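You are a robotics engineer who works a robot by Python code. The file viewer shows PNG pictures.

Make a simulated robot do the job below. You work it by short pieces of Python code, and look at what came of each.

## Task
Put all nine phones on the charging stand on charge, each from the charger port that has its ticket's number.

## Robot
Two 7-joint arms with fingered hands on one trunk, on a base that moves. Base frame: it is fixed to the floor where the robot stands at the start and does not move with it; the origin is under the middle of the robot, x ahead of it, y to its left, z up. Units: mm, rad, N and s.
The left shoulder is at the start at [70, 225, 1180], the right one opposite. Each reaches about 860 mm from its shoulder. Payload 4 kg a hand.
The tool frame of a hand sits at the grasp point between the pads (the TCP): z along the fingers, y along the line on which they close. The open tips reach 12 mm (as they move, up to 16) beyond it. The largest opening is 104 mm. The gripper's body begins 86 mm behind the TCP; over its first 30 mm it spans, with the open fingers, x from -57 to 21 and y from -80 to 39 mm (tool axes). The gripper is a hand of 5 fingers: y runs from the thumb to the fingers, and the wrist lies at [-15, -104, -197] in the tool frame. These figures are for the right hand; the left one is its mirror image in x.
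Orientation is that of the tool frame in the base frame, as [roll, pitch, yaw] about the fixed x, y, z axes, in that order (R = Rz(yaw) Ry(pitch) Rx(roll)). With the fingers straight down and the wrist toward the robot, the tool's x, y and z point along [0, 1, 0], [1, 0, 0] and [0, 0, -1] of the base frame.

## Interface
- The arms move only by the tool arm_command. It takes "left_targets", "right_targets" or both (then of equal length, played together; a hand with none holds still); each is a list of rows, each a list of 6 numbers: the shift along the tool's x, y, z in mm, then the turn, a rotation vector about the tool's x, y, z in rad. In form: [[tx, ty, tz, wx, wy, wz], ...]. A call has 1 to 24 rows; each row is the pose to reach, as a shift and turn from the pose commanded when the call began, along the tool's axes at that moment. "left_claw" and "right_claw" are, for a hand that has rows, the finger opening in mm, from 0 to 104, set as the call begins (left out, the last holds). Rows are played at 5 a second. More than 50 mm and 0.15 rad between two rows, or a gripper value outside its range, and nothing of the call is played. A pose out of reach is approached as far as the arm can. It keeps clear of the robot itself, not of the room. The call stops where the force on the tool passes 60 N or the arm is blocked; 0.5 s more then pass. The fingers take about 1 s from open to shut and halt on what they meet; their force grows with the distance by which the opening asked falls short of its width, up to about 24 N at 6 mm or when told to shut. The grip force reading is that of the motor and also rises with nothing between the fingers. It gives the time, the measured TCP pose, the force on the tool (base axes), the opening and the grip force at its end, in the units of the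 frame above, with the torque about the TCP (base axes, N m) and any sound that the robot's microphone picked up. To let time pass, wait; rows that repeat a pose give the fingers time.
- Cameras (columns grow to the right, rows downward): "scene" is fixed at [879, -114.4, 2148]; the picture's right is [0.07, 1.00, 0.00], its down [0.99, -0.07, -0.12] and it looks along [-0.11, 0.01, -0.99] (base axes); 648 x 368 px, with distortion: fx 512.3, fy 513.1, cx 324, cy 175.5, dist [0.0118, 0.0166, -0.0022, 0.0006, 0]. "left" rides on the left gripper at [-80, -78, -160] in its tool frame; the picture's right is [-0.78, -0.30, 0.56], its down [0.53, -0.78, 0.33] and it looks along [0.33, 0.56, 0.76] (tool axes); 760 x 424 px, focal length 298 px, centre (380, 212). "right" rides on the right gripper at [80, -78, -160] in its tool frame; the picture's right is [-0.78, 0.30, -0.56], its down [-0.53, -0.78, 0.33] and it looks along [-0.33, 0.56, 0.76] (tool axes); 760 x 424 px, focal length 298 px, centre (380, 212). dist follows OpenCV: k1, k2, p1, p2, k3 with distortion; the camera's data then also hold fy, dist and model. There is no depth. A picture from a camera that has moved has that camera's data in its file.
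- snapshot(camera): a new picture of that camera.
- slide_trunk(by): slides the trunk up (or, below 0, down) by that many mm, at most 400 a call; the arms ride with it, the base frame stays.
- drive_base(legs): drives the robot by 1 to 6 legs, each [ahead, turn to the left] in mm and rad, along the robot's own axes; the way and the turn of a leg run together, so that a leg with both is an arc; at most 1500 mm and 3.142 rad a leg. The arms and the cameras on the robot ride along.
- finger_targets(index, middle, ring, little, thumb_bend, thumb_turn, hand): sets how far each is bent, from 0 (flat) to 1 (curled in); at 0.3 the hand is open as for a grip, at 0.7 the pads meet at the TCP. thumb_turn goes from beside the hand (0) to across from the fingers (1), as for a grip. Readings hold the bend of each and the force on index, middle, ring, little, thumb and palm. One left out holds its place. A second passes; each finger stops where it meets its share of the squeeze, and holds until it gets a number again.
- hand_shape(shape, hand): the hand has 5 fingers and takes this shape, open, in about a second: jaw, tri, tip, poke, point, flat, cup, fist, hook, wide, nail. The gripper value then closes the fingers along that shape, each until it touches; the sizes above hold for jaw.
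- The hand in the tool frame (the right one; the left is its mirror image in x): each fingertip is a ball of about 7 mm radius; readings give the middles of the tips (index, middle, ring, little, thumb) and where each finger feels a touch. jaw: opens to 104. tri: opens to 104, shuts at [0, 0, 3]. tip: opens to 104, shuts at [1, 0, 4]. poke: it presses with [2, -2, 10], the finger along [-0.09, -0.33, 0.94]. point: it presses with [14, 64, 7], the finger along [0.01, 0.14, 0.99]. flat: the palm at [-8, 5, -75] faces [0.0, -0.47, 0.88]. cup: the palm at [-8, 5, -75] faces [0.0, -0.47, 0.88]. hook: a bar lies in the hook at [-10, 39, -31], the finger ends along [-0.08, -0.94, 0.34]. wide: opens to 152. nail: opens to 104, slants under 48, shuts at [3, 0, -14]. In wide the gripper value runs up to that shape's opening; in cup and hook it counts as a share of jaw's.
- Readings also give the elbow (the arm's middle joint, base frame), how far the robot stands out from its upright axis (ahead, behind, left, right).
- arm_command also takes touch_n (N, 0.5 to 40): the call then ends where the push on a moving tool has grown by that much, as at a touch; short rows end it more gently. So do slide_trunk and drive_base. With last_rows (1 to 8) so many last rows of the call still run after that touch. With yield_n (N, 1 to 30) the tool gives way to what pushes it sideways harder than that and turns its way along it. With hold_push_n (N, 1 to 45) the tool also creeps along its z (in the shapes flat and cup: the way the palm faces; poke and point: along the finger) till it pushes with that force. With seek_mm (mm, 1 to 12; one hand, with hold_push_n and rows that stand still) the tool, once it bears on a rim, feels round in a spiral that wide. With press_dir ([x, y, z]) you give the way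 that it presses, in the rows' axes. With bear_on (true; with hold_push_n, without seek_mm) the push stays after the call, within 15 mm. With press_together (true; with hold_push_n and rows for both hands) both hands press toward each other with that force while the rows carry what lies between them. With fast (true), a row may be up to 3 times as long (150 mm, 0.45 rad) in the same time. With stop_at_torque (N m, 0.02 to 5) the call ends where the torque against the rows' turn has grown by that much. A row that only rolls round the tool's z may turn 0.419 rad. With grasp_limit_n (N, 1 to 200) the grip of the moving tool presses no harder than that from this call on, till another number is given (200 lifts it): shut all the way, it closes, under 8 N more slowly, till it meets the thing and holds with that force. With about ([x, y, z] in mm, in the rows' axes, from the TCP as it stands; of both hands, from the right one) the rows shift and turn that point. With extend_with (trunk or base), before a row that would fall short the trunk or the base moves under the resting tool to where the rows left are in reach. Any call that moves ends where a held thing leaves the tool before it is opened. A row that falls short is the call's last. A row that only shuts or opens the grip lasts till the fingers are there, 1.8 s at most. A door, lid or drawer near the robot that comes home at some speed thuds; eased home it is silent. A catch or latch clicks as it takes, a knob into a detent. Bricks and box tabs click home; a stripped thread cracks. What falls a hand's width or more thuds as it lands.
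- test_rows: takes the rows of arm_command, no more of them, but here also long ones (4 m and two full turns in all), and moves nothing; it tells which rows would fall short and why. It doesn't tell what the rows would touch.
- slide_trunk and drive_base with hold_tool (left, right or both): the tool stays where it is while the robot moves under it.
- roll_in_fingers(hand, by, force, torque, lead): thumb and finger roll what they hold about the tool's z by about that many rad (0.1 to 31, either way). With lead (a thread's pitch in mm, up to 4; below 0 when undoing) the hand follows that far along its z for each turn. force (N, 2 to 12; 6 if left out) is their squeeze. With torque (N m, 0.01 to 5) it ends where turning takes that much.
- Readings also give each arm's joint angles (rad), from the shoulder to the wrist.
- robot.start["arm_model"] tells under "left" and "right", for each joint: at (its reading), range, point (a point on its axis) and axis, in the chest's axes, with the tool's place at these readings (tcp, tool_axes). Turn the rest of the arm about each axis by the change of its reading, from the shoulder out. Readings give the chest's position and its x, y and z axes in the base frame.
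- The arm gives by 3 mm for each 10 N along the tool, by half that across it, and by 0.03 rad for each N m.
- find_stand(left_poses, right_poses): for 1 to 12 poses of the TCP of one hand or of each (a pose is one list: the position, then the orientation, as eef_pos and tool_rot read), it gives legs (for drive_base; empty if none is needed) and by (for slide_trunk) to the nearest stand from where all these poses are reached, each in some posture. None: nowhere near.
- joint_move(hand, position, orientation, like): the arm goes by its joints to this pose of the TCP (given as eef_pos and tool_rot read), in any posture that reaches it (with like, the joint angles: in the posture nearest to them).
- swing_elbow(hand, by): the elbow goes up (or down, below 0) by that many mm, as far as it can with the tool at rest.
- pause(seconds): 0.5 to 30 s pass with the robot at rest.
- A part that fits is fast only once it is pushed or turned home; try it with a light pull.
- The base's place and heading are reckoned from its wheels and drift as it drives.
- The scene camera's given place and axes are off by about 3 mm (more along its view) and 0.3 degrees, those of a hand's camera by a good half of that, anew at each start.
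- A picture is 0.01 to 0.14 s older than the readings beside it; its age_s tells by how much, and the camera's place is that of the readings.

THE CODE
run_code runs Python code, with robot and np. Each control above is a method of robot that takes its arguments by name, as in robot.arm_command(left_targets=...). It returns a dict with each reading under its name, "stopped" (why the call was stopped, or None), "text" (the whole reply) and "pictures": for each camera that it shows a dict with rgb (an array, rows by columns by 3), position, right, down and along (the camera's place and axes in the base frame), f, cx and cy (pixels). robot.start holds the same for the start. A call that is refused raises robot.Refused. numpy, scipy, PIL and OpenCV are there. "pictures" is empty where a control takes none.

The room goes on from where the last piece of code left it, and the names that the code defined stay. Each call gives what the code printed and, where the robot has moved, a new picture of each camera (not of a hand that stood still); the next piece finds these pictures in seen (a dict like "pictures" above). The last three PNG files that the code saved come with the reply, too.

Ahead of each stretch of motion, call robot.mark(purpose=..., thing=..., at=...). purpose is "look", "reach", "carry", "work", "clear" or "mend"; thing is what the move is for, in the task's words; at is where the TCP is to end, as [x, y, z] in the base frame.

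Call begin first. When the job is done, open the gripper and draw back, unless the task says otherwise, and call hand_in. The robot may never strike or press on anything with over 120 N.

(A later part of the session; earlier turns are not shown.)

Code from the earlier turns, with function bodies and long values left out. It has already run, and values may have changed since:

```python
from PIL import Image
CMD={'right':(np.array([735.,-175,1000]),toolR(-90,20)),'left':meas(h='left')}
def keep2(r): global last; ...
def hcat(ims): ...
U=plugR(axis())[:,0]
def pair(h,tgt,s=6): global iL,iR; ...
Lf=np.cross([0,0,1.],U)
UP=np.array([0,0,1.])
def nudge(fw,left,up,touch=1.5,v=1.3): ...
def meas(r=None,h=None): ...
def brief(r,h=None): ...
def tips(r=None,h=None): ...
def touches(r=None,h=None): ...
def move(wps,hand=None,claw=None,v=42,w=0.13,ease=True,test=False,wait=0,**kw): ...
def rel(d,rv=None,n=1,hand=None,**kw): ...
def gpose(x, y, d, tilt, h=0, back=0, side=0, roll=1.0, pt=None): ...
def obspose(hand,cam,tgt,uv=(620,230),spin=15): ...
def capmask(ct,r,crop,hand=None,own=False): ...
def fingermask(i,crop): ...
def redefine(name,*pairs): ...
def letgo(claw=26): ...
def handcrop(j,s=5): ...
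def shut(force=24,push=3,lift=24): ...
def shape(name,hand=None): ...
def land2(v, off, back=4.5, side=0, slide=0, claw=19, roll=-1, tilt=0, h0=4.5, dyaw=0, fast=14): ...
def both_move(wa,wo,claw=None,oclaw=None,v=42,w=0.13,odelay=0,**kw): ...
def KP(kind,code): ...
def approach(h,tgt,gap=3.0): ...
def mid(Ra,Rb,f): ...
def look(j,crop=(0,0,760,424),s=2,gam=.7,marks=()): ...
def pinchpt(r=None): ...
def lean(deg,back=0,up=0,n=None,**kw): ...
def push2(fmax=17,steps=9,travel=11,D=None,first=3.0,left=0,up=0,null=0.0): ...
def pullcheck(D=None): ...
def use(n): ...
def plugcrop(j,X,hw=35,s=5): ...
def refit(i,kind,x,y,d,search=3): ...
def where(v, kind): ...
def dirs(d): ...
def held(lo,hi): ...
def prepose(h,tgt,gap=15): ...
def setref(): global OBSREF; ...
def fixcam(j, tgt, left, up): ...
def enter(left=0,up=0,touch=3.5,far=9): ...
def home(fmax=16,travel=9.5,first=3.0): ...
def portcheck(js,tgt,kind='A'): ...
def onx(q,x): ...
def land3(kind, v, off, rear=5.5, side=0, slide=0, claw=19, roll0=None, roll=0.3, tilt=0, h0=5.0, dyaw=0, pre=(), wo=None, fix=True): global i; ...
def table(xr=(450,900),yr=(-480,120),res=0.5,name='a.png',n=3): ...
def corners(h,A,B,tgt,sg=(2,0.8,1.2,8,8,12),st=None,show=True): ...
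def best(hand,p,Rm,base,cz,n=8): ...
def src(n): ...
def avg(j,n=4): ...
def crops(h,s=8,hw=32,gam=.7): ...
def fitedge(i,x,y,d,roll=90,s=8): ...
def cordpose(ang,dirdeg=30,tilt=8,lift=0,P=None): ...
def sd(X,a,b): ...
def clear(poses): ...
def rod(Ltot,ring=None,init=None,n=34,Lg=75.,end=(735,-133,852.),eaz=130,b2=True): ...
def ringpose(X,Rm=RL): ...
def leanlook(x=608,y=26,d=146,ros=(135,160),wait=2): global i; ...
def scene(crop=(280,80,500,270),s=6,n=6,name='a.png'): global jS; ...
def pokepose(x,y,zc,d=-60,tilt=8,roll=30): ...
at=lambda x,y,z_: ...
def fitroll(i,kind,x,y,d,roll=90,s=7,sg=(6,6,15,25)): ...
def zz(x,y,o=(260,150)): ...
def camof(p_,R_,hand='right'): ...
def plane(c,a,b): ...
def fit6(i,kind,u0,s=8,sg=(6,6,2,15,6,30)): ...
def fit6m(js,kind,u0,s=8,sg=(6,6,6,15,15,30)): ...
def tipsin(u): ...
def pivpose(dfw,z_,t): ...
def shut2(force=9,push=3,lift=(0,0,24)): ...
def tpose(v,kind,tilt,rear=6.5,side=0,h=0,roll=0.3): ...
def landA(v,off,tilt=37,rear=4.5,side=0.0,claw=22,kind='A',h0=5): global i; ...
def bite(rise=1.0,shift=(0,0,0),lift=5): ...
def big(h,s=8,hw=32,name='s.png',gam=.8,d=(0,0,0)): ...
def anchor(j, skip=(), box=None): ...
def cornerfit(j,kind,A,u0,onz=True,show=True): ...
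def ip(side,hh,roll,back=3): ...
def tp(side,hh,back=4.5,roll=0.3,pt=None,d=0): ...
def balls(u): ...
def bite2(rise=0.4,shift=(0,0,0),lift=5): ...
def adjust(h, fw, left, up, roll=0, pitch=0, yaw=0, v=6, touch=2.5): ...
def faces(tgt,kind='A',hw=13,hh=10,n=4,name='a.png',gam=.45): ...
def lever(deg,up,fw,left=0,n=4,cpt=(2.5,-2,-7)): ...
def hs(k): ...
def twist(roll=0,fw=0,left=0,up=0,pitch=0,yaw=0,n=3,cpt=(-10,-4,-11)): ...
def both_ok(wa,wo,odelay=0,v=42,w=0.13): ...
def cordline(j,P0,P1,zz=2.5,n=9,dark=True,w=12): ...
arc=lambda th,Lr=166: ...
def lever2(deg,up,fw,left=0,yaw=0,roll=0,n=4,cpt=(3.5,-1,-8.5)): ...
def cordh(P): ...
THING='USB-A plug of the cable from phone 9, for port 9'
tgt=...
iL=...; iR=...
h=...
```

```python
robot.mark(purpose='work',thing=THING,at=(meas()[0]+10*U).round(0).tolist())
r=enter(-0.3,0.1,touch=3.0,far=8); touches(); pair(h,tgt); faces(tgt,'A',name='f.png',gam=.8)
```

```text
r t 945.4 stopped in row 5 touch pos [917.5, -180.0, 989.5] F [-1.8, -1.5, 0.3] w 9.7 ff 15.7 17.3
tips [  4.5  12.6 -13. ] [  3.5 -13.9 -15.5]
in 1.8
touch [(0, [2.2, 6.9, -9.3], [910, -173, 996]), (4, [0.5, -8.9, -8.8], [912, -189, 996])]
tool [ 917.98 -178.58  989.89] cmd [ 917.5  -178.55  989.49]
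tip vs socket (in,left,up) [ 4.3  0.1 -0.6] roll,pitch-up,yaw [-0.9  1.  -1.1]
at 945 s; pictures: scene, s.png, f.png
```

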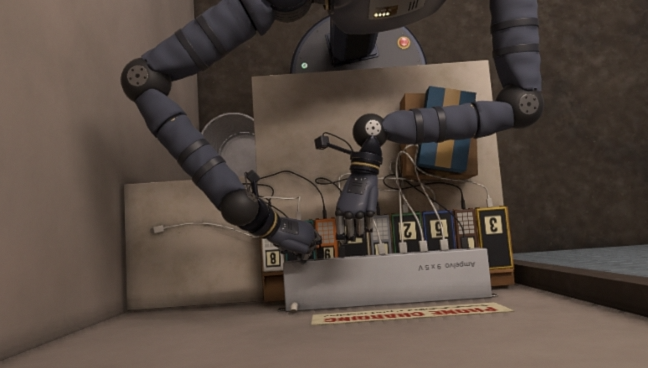

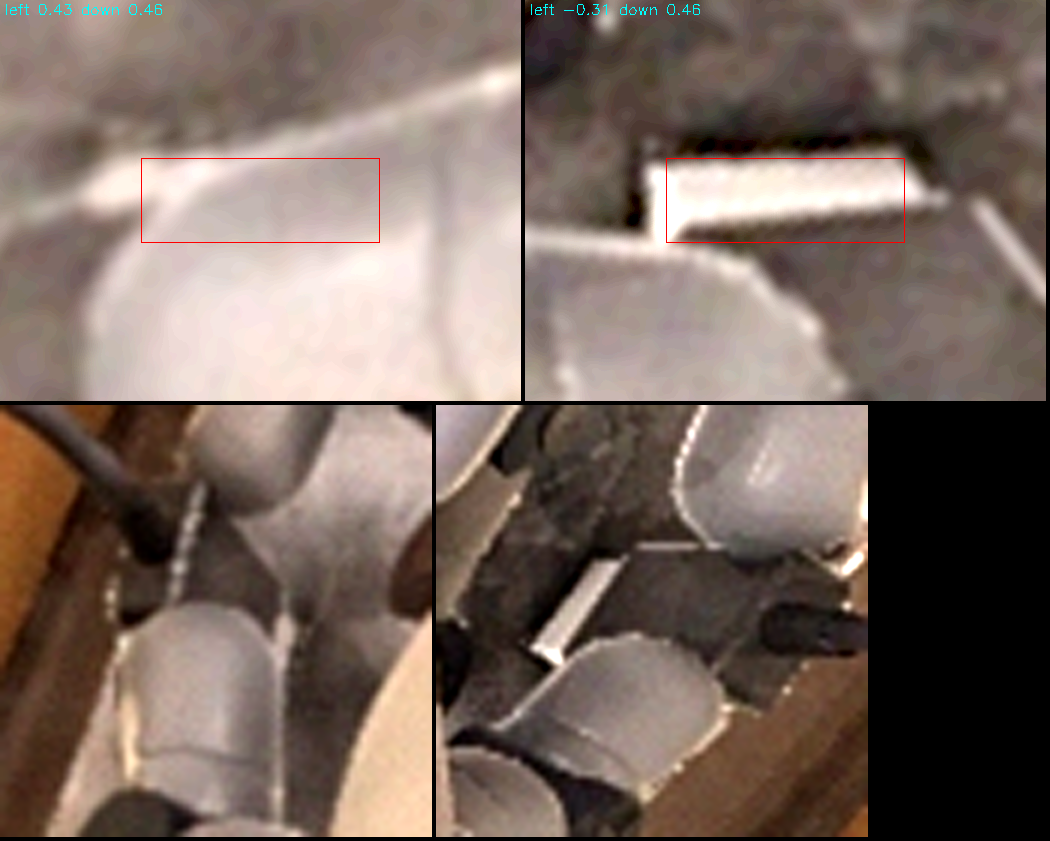

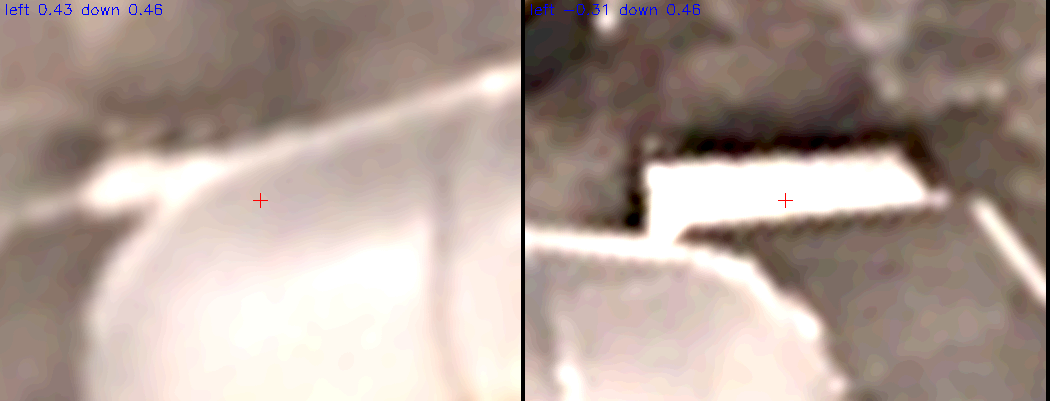

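```python
r=twist(roll=2.5,fw=-1.3,left=-0.9,yaw=-3,n=3,cpt=(-17,-1,8)); pair(h,tgt); faces(tgt,'A',name='f.png',gam=.8); big(h,gam=.55,name='b.png')
```

```text
r t 946.5  pos [916.7, -179.3, 989.1] F [-1.4, -0.5, -0.6] w 9.0 ff 16.5 17.4
tips [  6.1  12.2 -13.4] [  2.  -13.8 -14.5]
[]
tool [ 917.18 -177.39  988.39] cmd [ 916.28 -178.33  989.55]
tip vs socket (in,left,up) [ 3.5  0.1 -2.2] roll,pitch-up,yaw [ 1.6  0.7 -4.3]
at 947 s; pictures: scene, right, s.png, f.png, b.png
```

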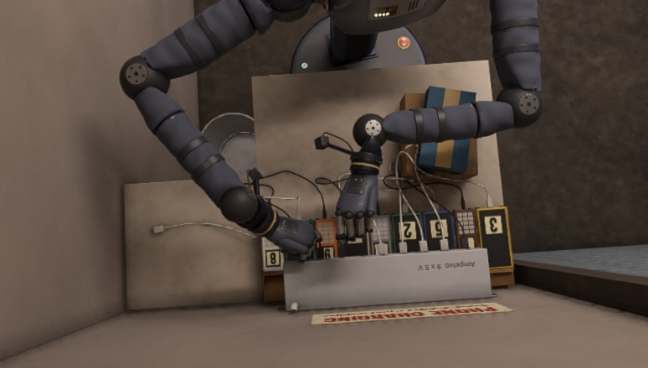

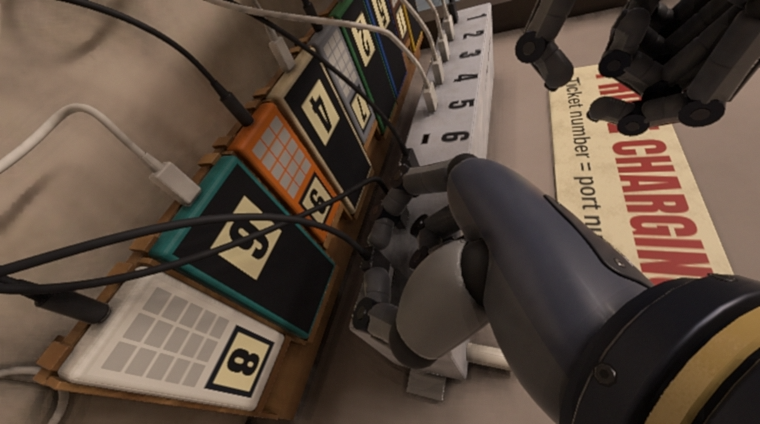

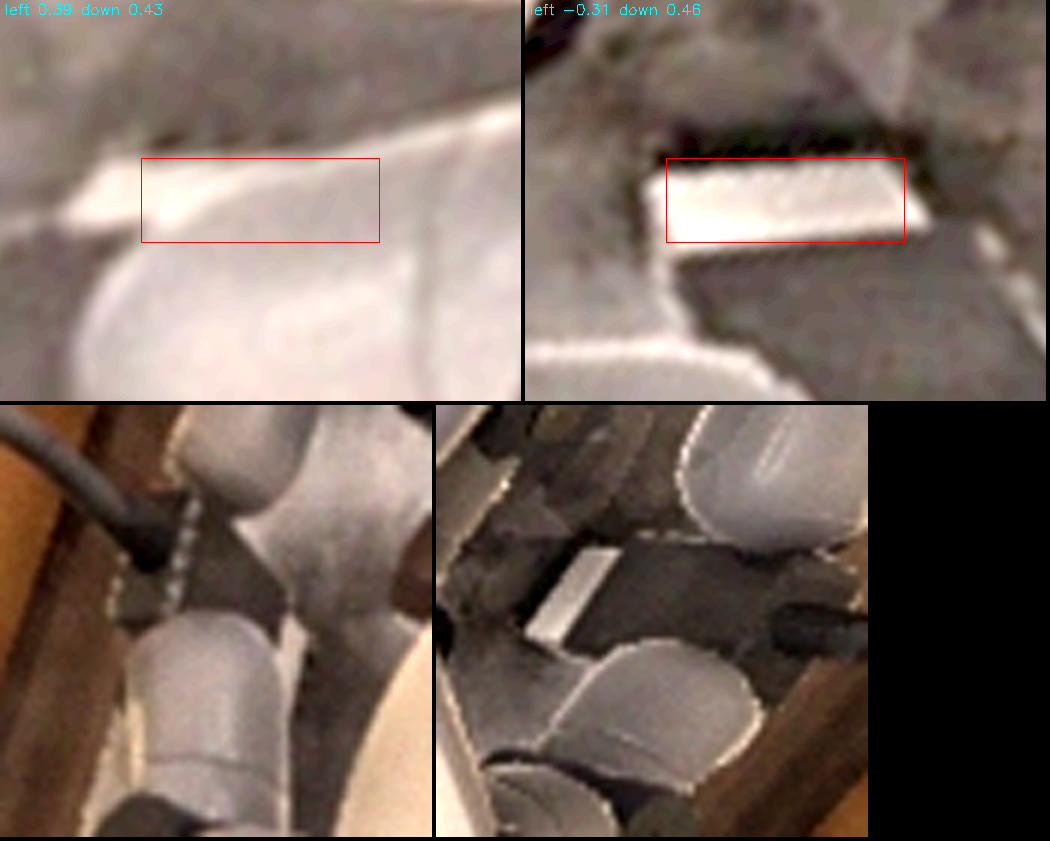

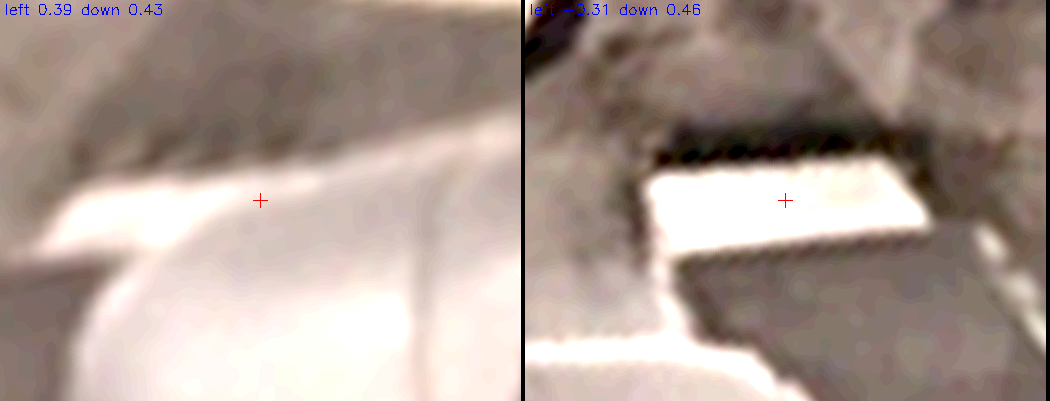

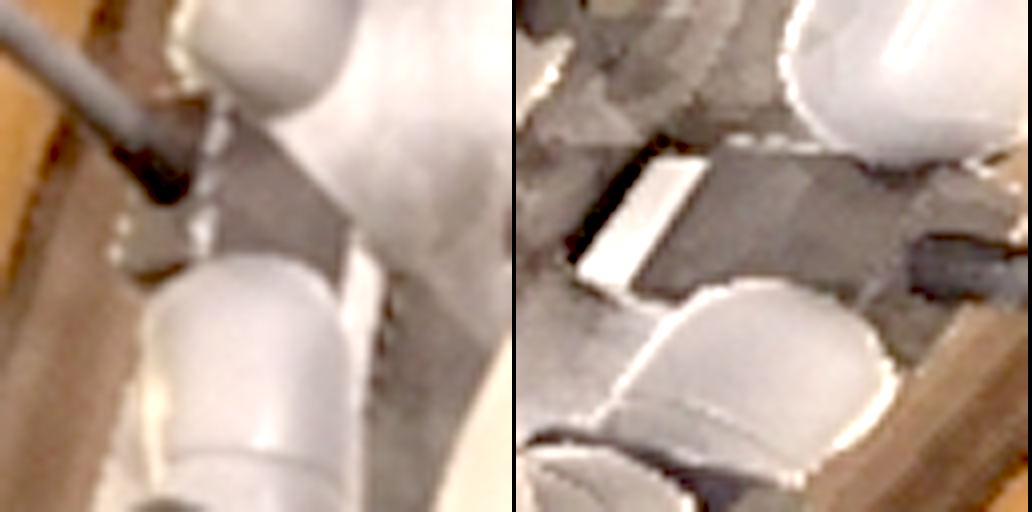

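```python
r=keep2(robot.pause(seconds=0.5)); brief(r); tips(); touches(); print(r['right_bend'],r['right_wrist_torque'])
pair(h,tgt); big(h,gam=.5,name='b.png',hw=32); Image.fromarray(hcat([look(iR,(330,140,480,300),4,gam=.6),look(iL,(520,160,680,320),4,gam=.6)])).save('a.png')
```

```text
r t 947.1  pos [916.0, -176.5, 989.6] F [-0.8, 1.1, -0.7] w 9.2 ff 12.8 12.5
tips [  2.7  11.3 -13. ] [  4.3 -14.4 -14.8]
touch [(0, [2.2, 6.5, -8.0], [910, -170, 995]), (4, [0.7, -8.8, -8.7], [910, -185, 996])]
[0.74, 1.0, 1.0, 1.0, 0.5, 1.0] [-0.04, 0.04, -0.03]
tool [ 917.41 -176.05  988.58] cmd [ 916.28 -178.33  989.55]
tip vs socket (in,left,up) [ 3.7  1.5 -2.1] roll,pitch-up,yaw [ 1.6  0.7 -4.1]
at 948 s; pictures: scene, s.png, b.png, a.png
```

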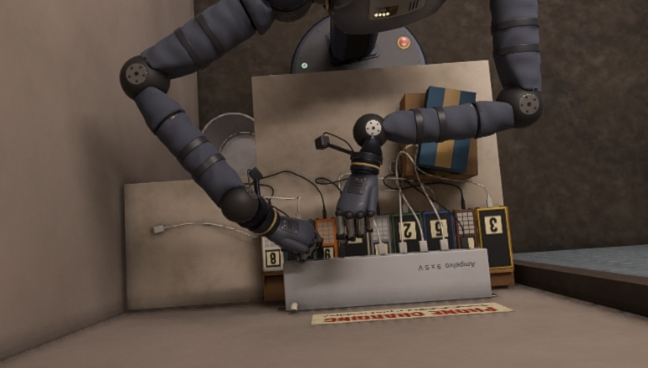

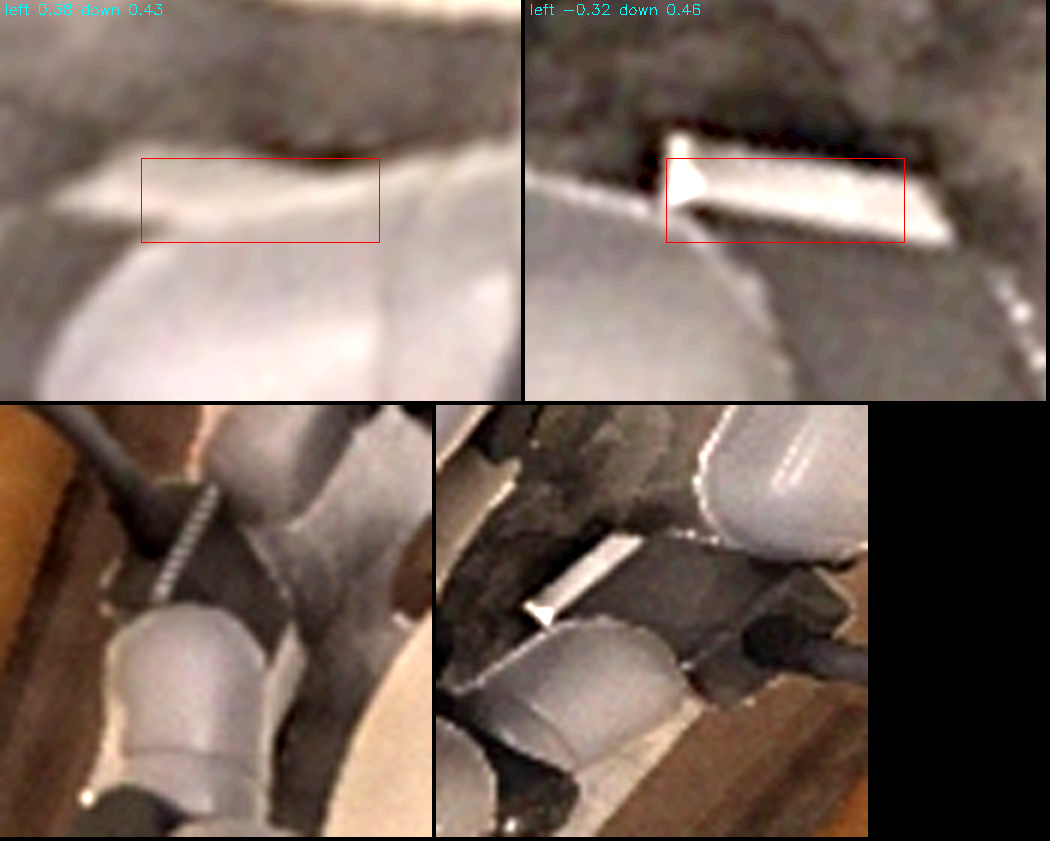

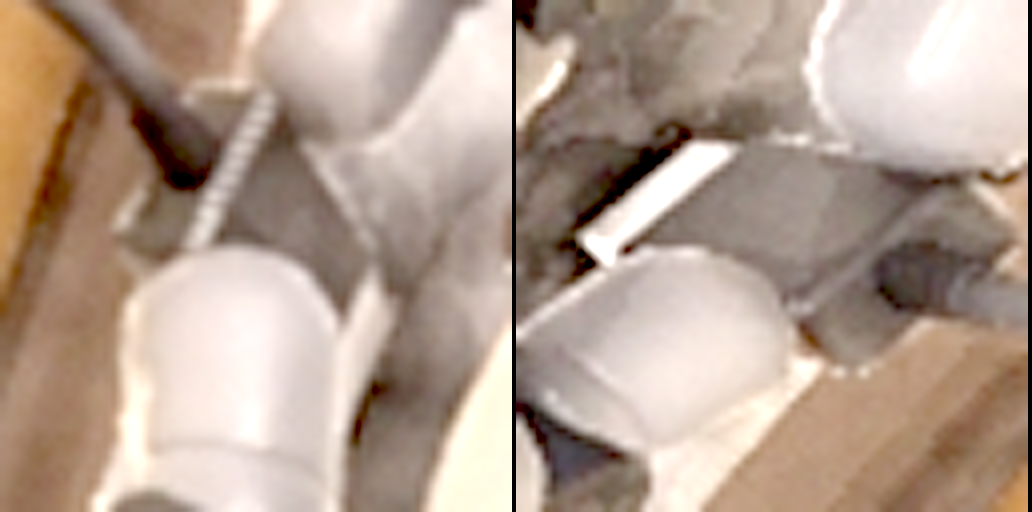

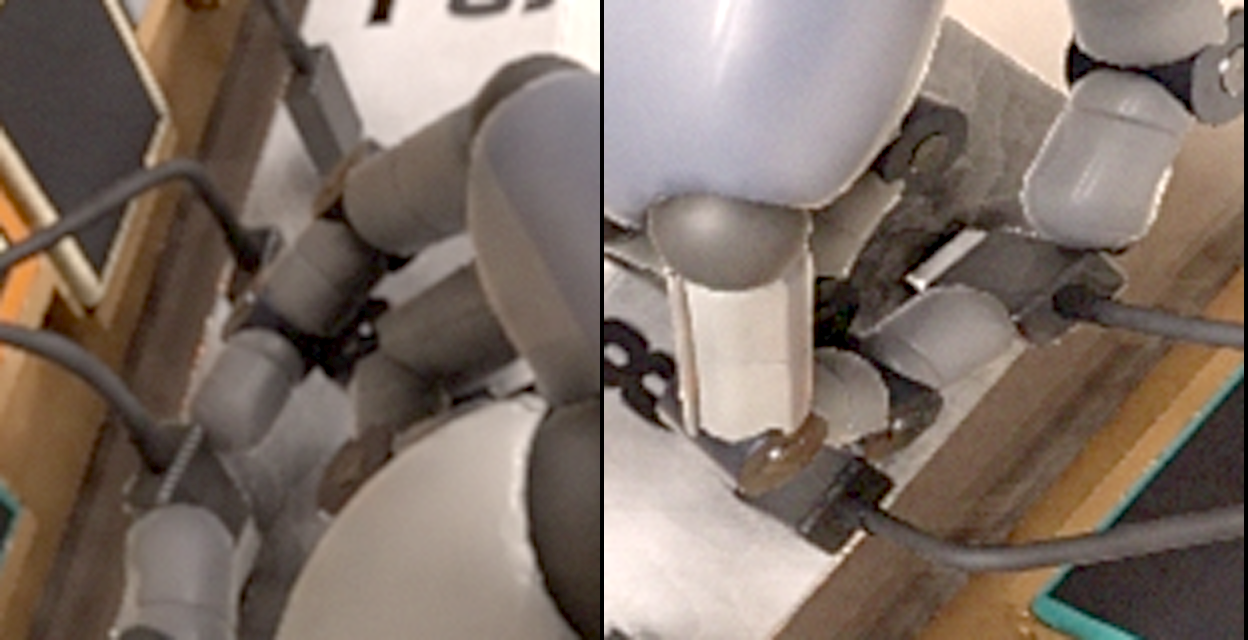

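```python
r=keep2(robot.pause(seconds=0.8)); brief(r); tips(); touches()
pair(h,tgt); big(h,gam=.5,name='b.png',hw=32)
```

```text
r t 948.6  pos [915.6, -179.7, 990.3] F [-0.9, -0.1, 0.5] w 10.3 ff 8.2 8.2
tips [  2.7  11.3 -13. ] [  4.3 -14.4 -14.8]
touch [(0, [1.4, 6.2, -8.9], [910, -173, 997]), (4, [1.7, -8.9, -9.3], [908, -188, 997])]
tool [ 917.24 -177.01  988.98] cmd [ 916.28 -178.33  989.55]
tip vs socket (in,left,up) [ 3.5  0.5 -1.7] roll,pitch-up,yaw [ 1.6  0.7 -4.2]
at 949 s; pictures: scene, s.png, b.png
```

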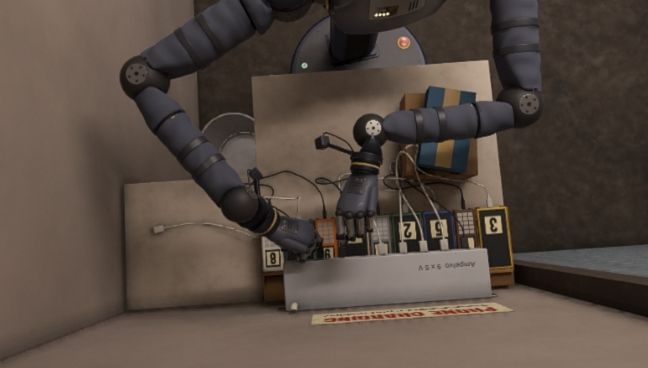

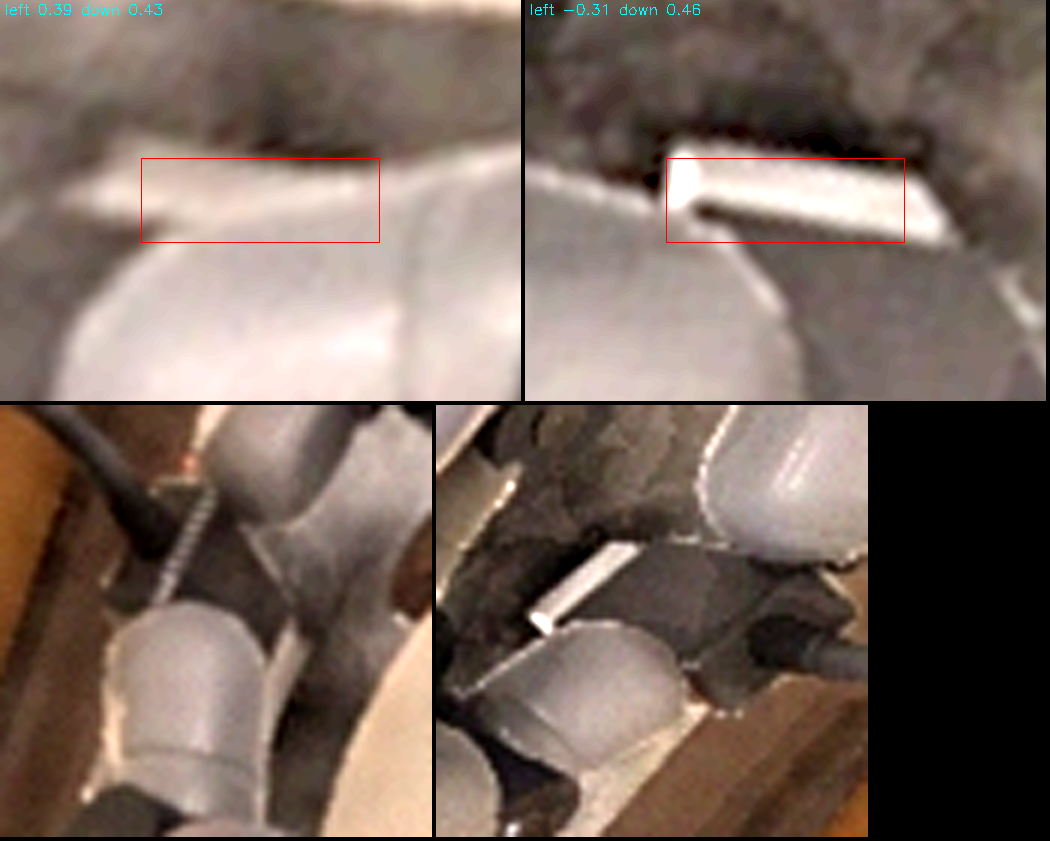

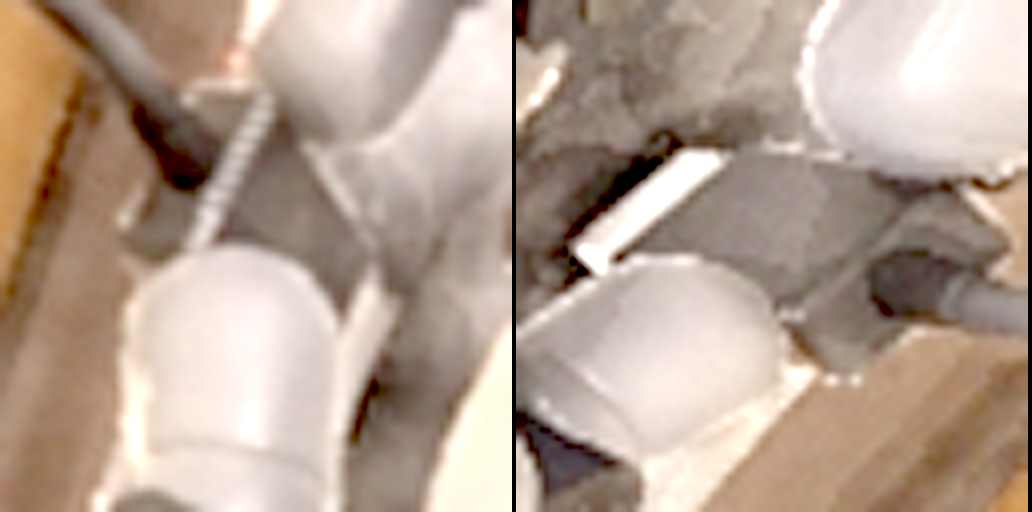

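```python
h=corners(h,{'RL':(270,95),'FL':(378,258),'RR':(186,257,2),'RRb':(118,232,1.5),'RLb':(190,92,2)},{'FR':(740,150),'FL':(612,268,1.5),'RR':(945,190,1.5),'RL':(785,315),'RLb':(845,378,1.5),'RRb':(1010,245,2),'TR':(680,150),'TL':(575,248)},tgt,sg=(3,1.5,2,10,12,12))
```

```text
corners [-0.48  0.03 -2.39 -1.97  7.98  5.5 ] tool shift [ 1.96 -2.76 -0.93] tip [-17.78  -0.66   8.01] res 1.3
tip vs socket (in,left,up) [ 5.6 -1.7 -2.6] roll,pitch-up,yaw [ 7.   4.4 -5. ]
at 949 s; pictures: o.png
```

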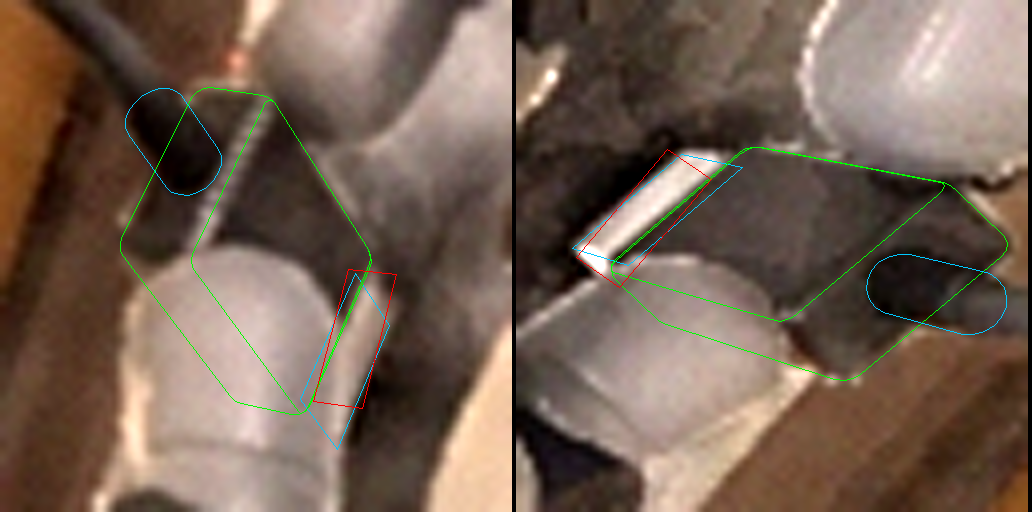

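```python
robot.mark(purpose='mend',thing=THING,at=meas()[0].round(0).tolist())
r=twist(roll=-5.5,yaw=3,pitch=-2,fw=-0.6,left=0.0,up=-0.1,n=4,cpt=tuple(h['tip'])); pair(h,tgt); faces(tgt,'A',name='f.png',gam=.8)
```

```text
r t 949.7  pos [915.7, -180.2, 989.3] F [-1.4, -0.2, 0.0] w 10.3 ff 7.9 8.3
tips [  2.7  11.3 -13. ] [  4.3 -14.4 -14.8]
[]
tool [ 916.51 -178.37  988.63] cmd [ 915.5  -179.66  990.02]
tip vs socket (in,left,up) [ 3.1  0.9 -2.7] roll,pitch-up,yaw [ 1.2  2.6 -1.8]
at 950 s; pictures: scene, right, s.png, f.png
```

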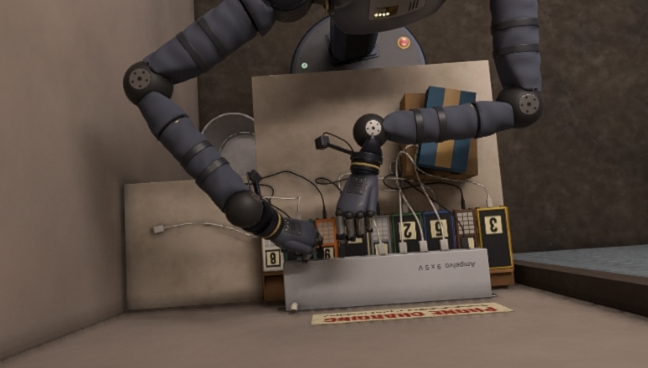

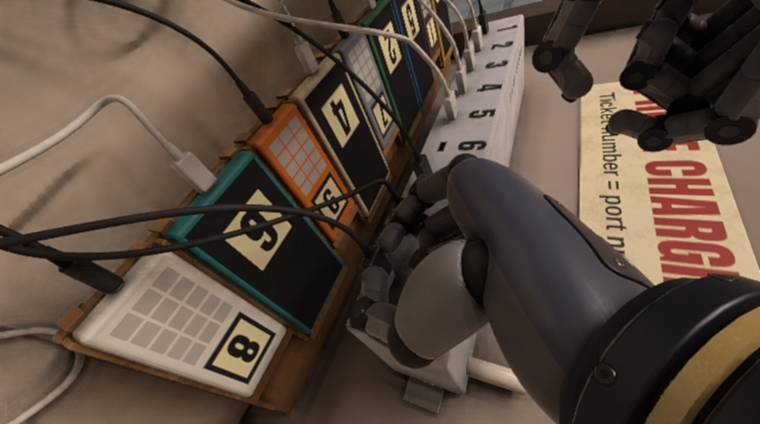

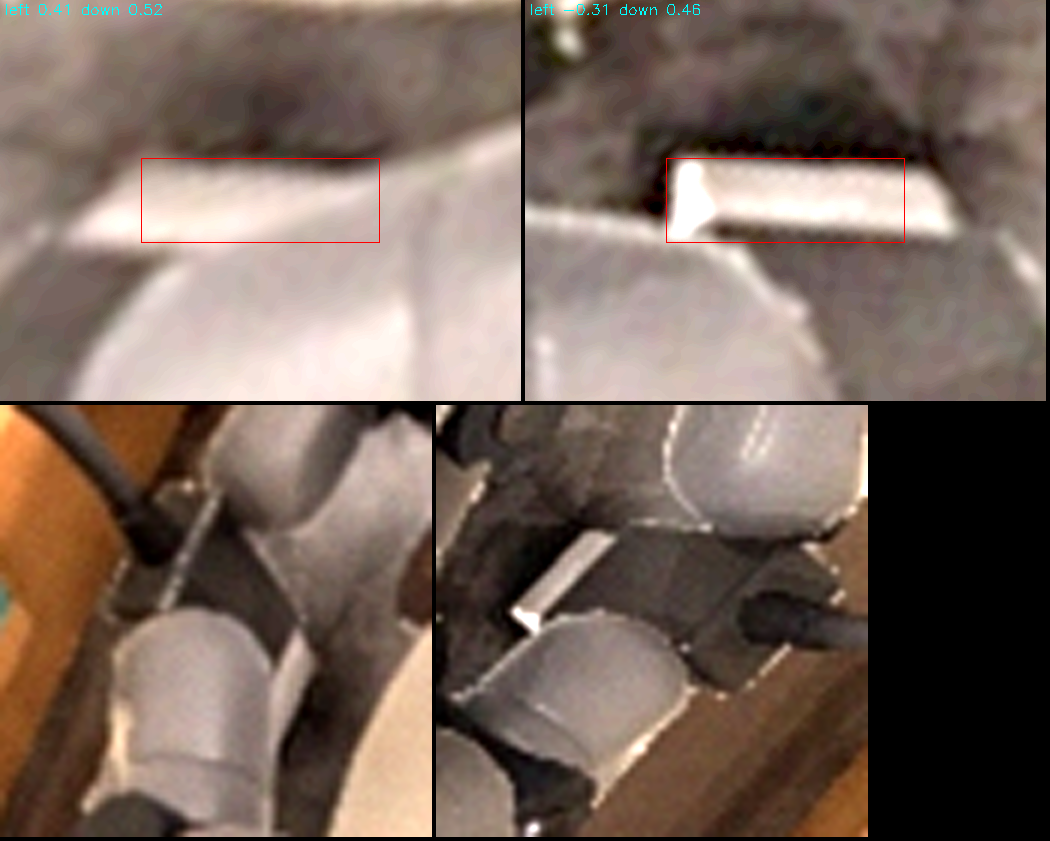

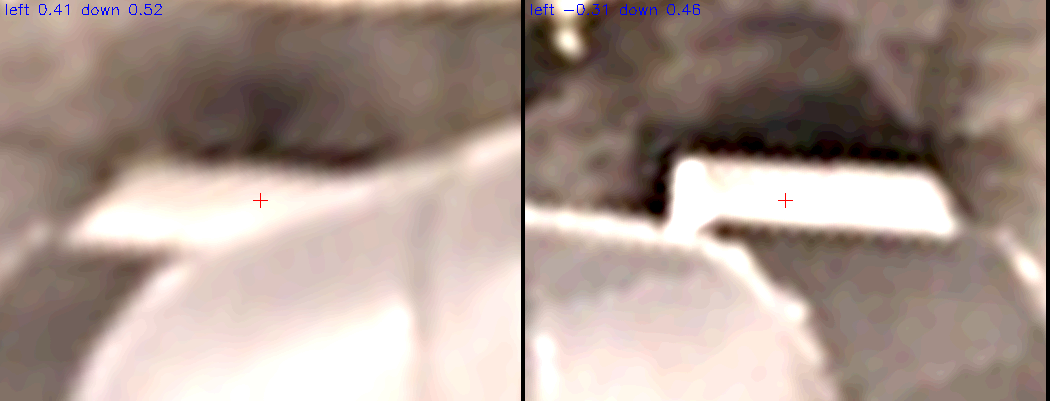

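```python
robot.mark(purpose='work',thing=THING,at=(meas()[0]+10*U).round(0).tolist())
r=enter(0.25,-0.1,touch=3.0,far=8); touches(); pair(h,tgt); faces(tgt,'A',name='f.png',gam=.8)
```

```text
r t 951.1 stopped in row 4 touch pos [916.8, -181.1, 990.2] F [0.1, -1.0, 0.0] w 9.5 ff 14.0 15.9
tips [  7.   12.1 -12.8] [  2.9 -13.9 -15. ]
in 1.1
touch [(0, [6.7, 7.0, -8.7], [906, -174, 993]), (4, [6.3, -9.5, -9.4], [906, -190, 995])]
tool [ 917.29 -179.52  989.69] cmd [ 916.81 -179.41  989.92]
tip vs socket (in,left,up) [ 3.9 -0.2 -1.6] roll,pitch-up,yaw [ 1.3  2.5 -1.7]
at 951 s; pictures: scene, s.png, f.png
```

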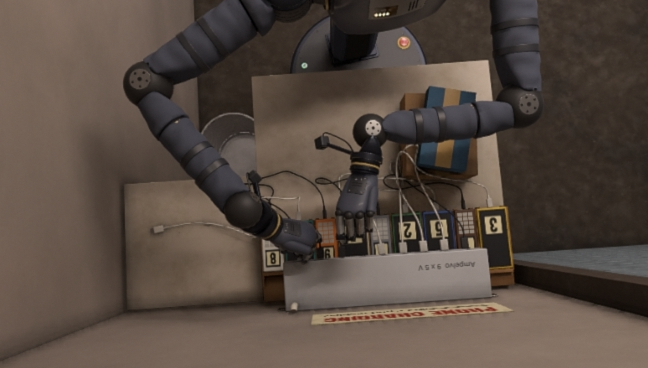

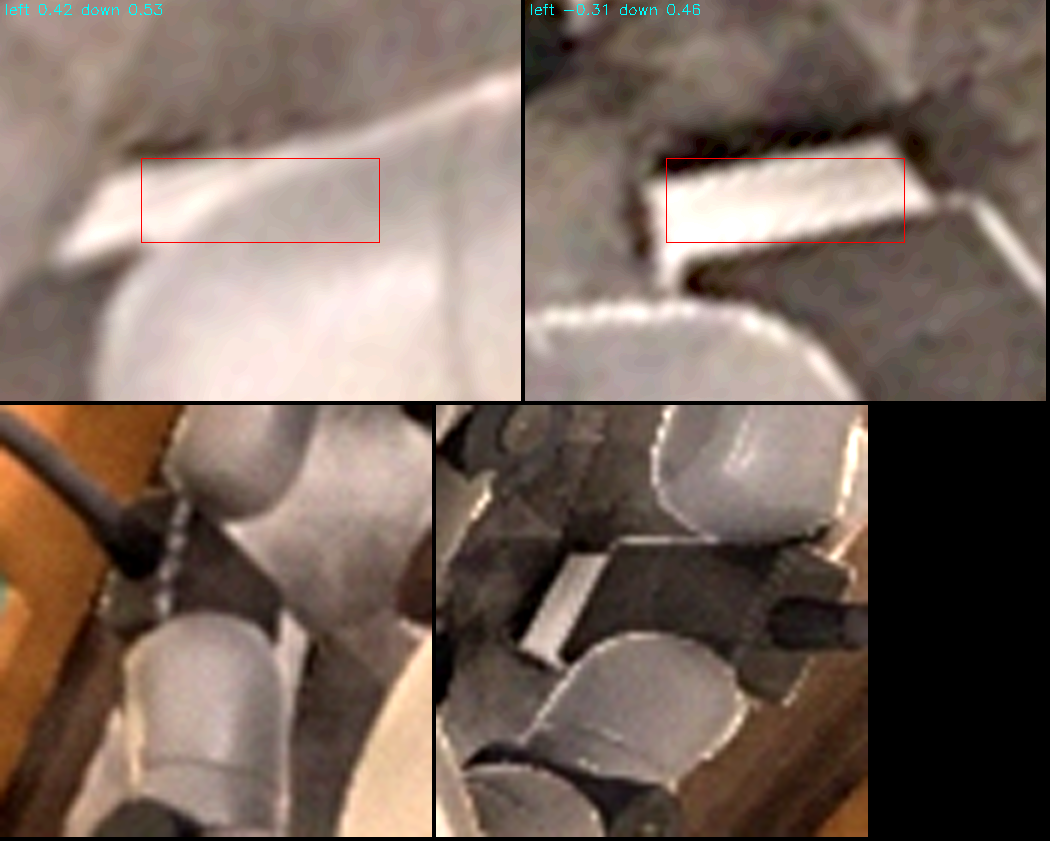

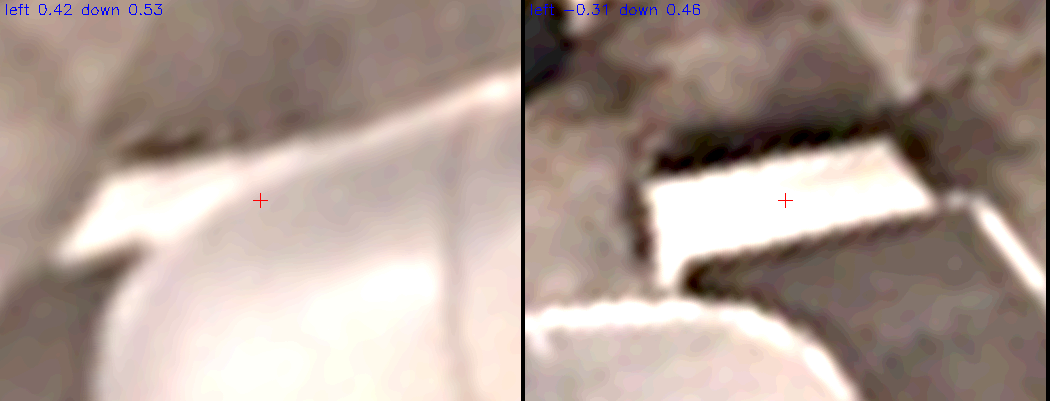

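```python
robot.mark(purpose='mend',thing=THING,at=(meas()[0]-U).round(0).tolist())
r=rel(-1.0*U,grasp_limit_n=8); r=keep2(robot.pause(seconds=0.8)); brief(r); tips(); touches(); pair(h,tgt); faces(tgt,'A',name='f.png',gam=.8); big(h,gam=.5,name='b.png',hw=32)
```

```text
r t 951.7  pos [914.9, -178.8, 989.5] F [-1.4, 0.8, -0.7] w 9.2 ff 8.6 7.9
r t 952.5  pos [915.1, -180.0, 990.1] F [-1.2, -0.1, 0.1] w 10.3 ff 4.2 3.5
tips [  2.8  11.8 -13. ] [  3.  -14.3 -14.8]
touch [(0, [0.6, 7.1, -7.9], [910, -172, 996]), (4, [0.3, -9.0, -6.6], [911, -189, 996])]
tool [ 915.59 -178.18  990.27] cmd [ 915.81 -179.4   989.92]
tip vs socket (in,left,up) [ 2.2  1.1 -1.1] roll,pitch-up,yaw [ 1.2  2.4 -1.7]
at 953 s; pictures: scene, s.png, f.png, b.png
```

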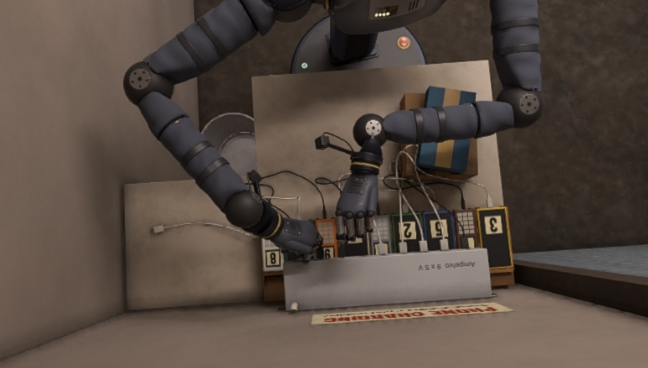

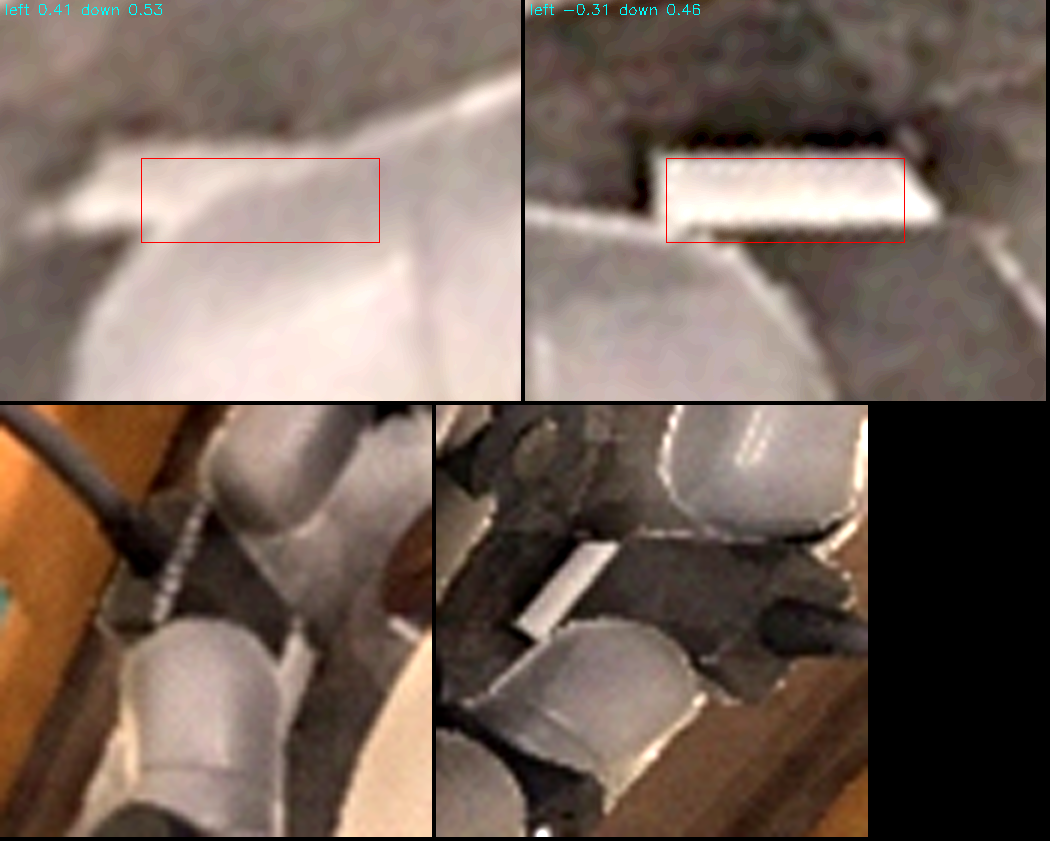

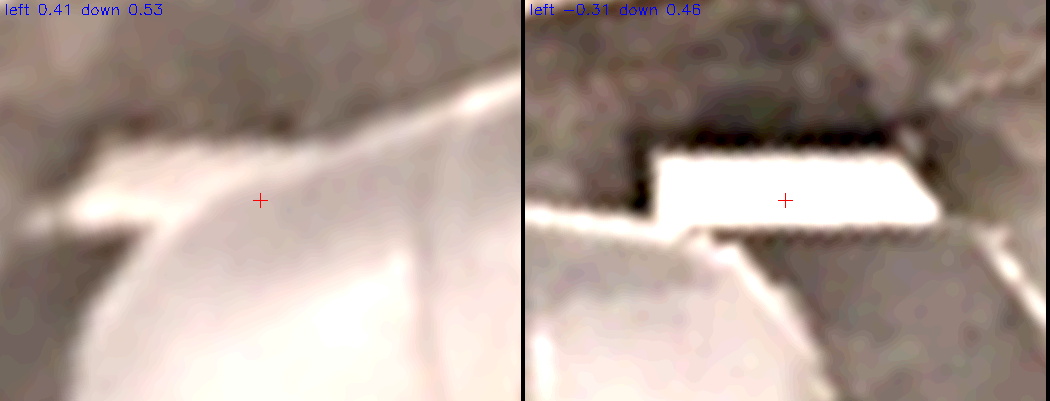

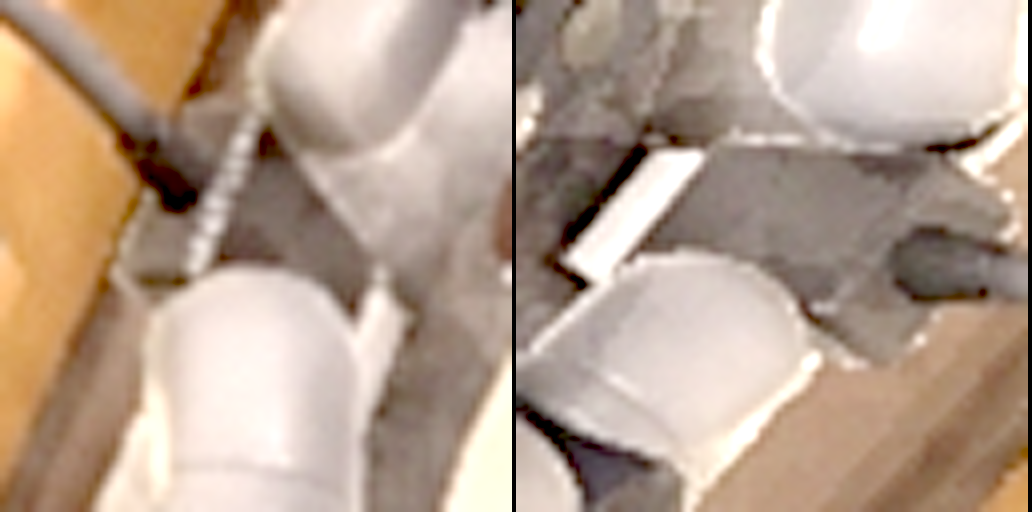

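```python
h=corners(h,{'RL':(258,115),'FL':(382,272),'RR':(190,280,2),'RRb':(113,265,1.5),'RLb':(185,103,2)},{'FR':(715,143),'FL':(612,270,1.5),'RR':(945,158,1.5),'RL':(818,305),'RLb':(880,365,1.5),'RRb':(1010,215,2),'TR':(650,148),'TL':(565,260)},tgt,sg=(3,1.5,2,10,12,12)); print(np.degrees(np.arcsin(-meas()[1][2,0])))
```

```text
corners [-1.1  -0.25 -0.76 -0.03 11.4   3.96] tool shift [ 1.52 -2.43 -0.97] tip [-19.    -0.26   8.59] res 1.2
tip vs socket (in,left,up) [ 5.1 -0.9 -1.9] roll,pitch-up,yaw [-0.1  5.7  0.5]
33.174256338074656
at 953 s; pictures: o.png
```

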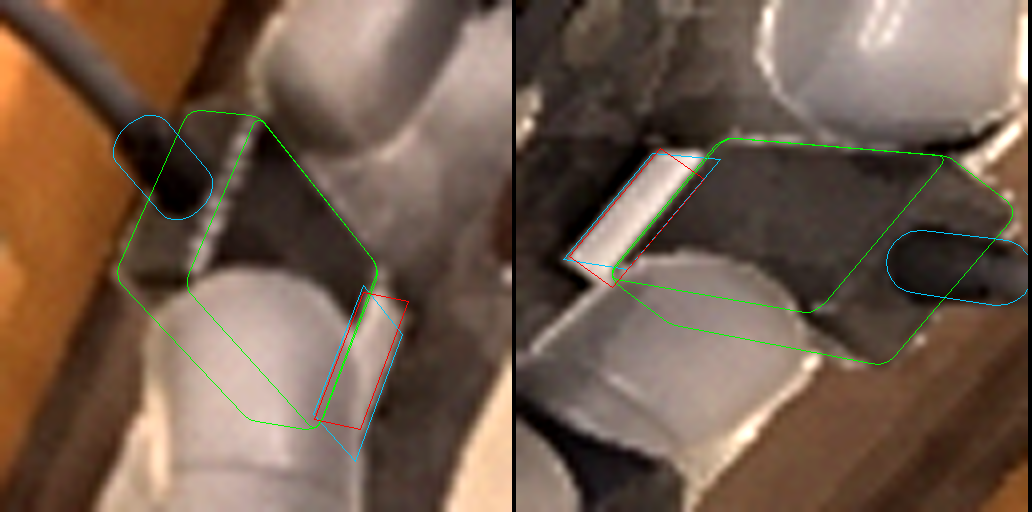

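```python
robot.mark(purpose='work',thing=THING,at=(meas()[0]+10*U).round(0).tolist())
p0,R0=CMD['right']; d=-0.5*Lf-0.35*UP
r=move([(p0+d+0.2*U,R0),(p0+d+3.2*U,R0)],v=1.0,ease=False,touch_n=2.2,grasp_limit_n=10); tips(); touches(); pair(h,tgt); faces(tgt,'A',name='f.png',gam=.8)
```

```text
r t 953.9 stopped in row 4 touch pos [915.9, -180.7, 990.0] F [-1.0, 1.2, 0.0] w 9.6 ff 4.5 3.2
tips [  2.8  11.8 -13. ] [  3.  -14.3 -14.8]
touch [(0, [0.4, 7.5, -7.5], [911, -173, 996]), (4, [4.0, -9.2, -7.0], [909, -190, 994])]
tool [ 917.66 -178.6   988.86] cmd [ 915.9  -179.92  989.57]
tip vs socket (in,left,up) [ 5.6  1.2 -2.3] roll,pitch-up,yaw [-0.   5.8  0.6]
at 954 s; pictures: scene, s.png, f.png
```

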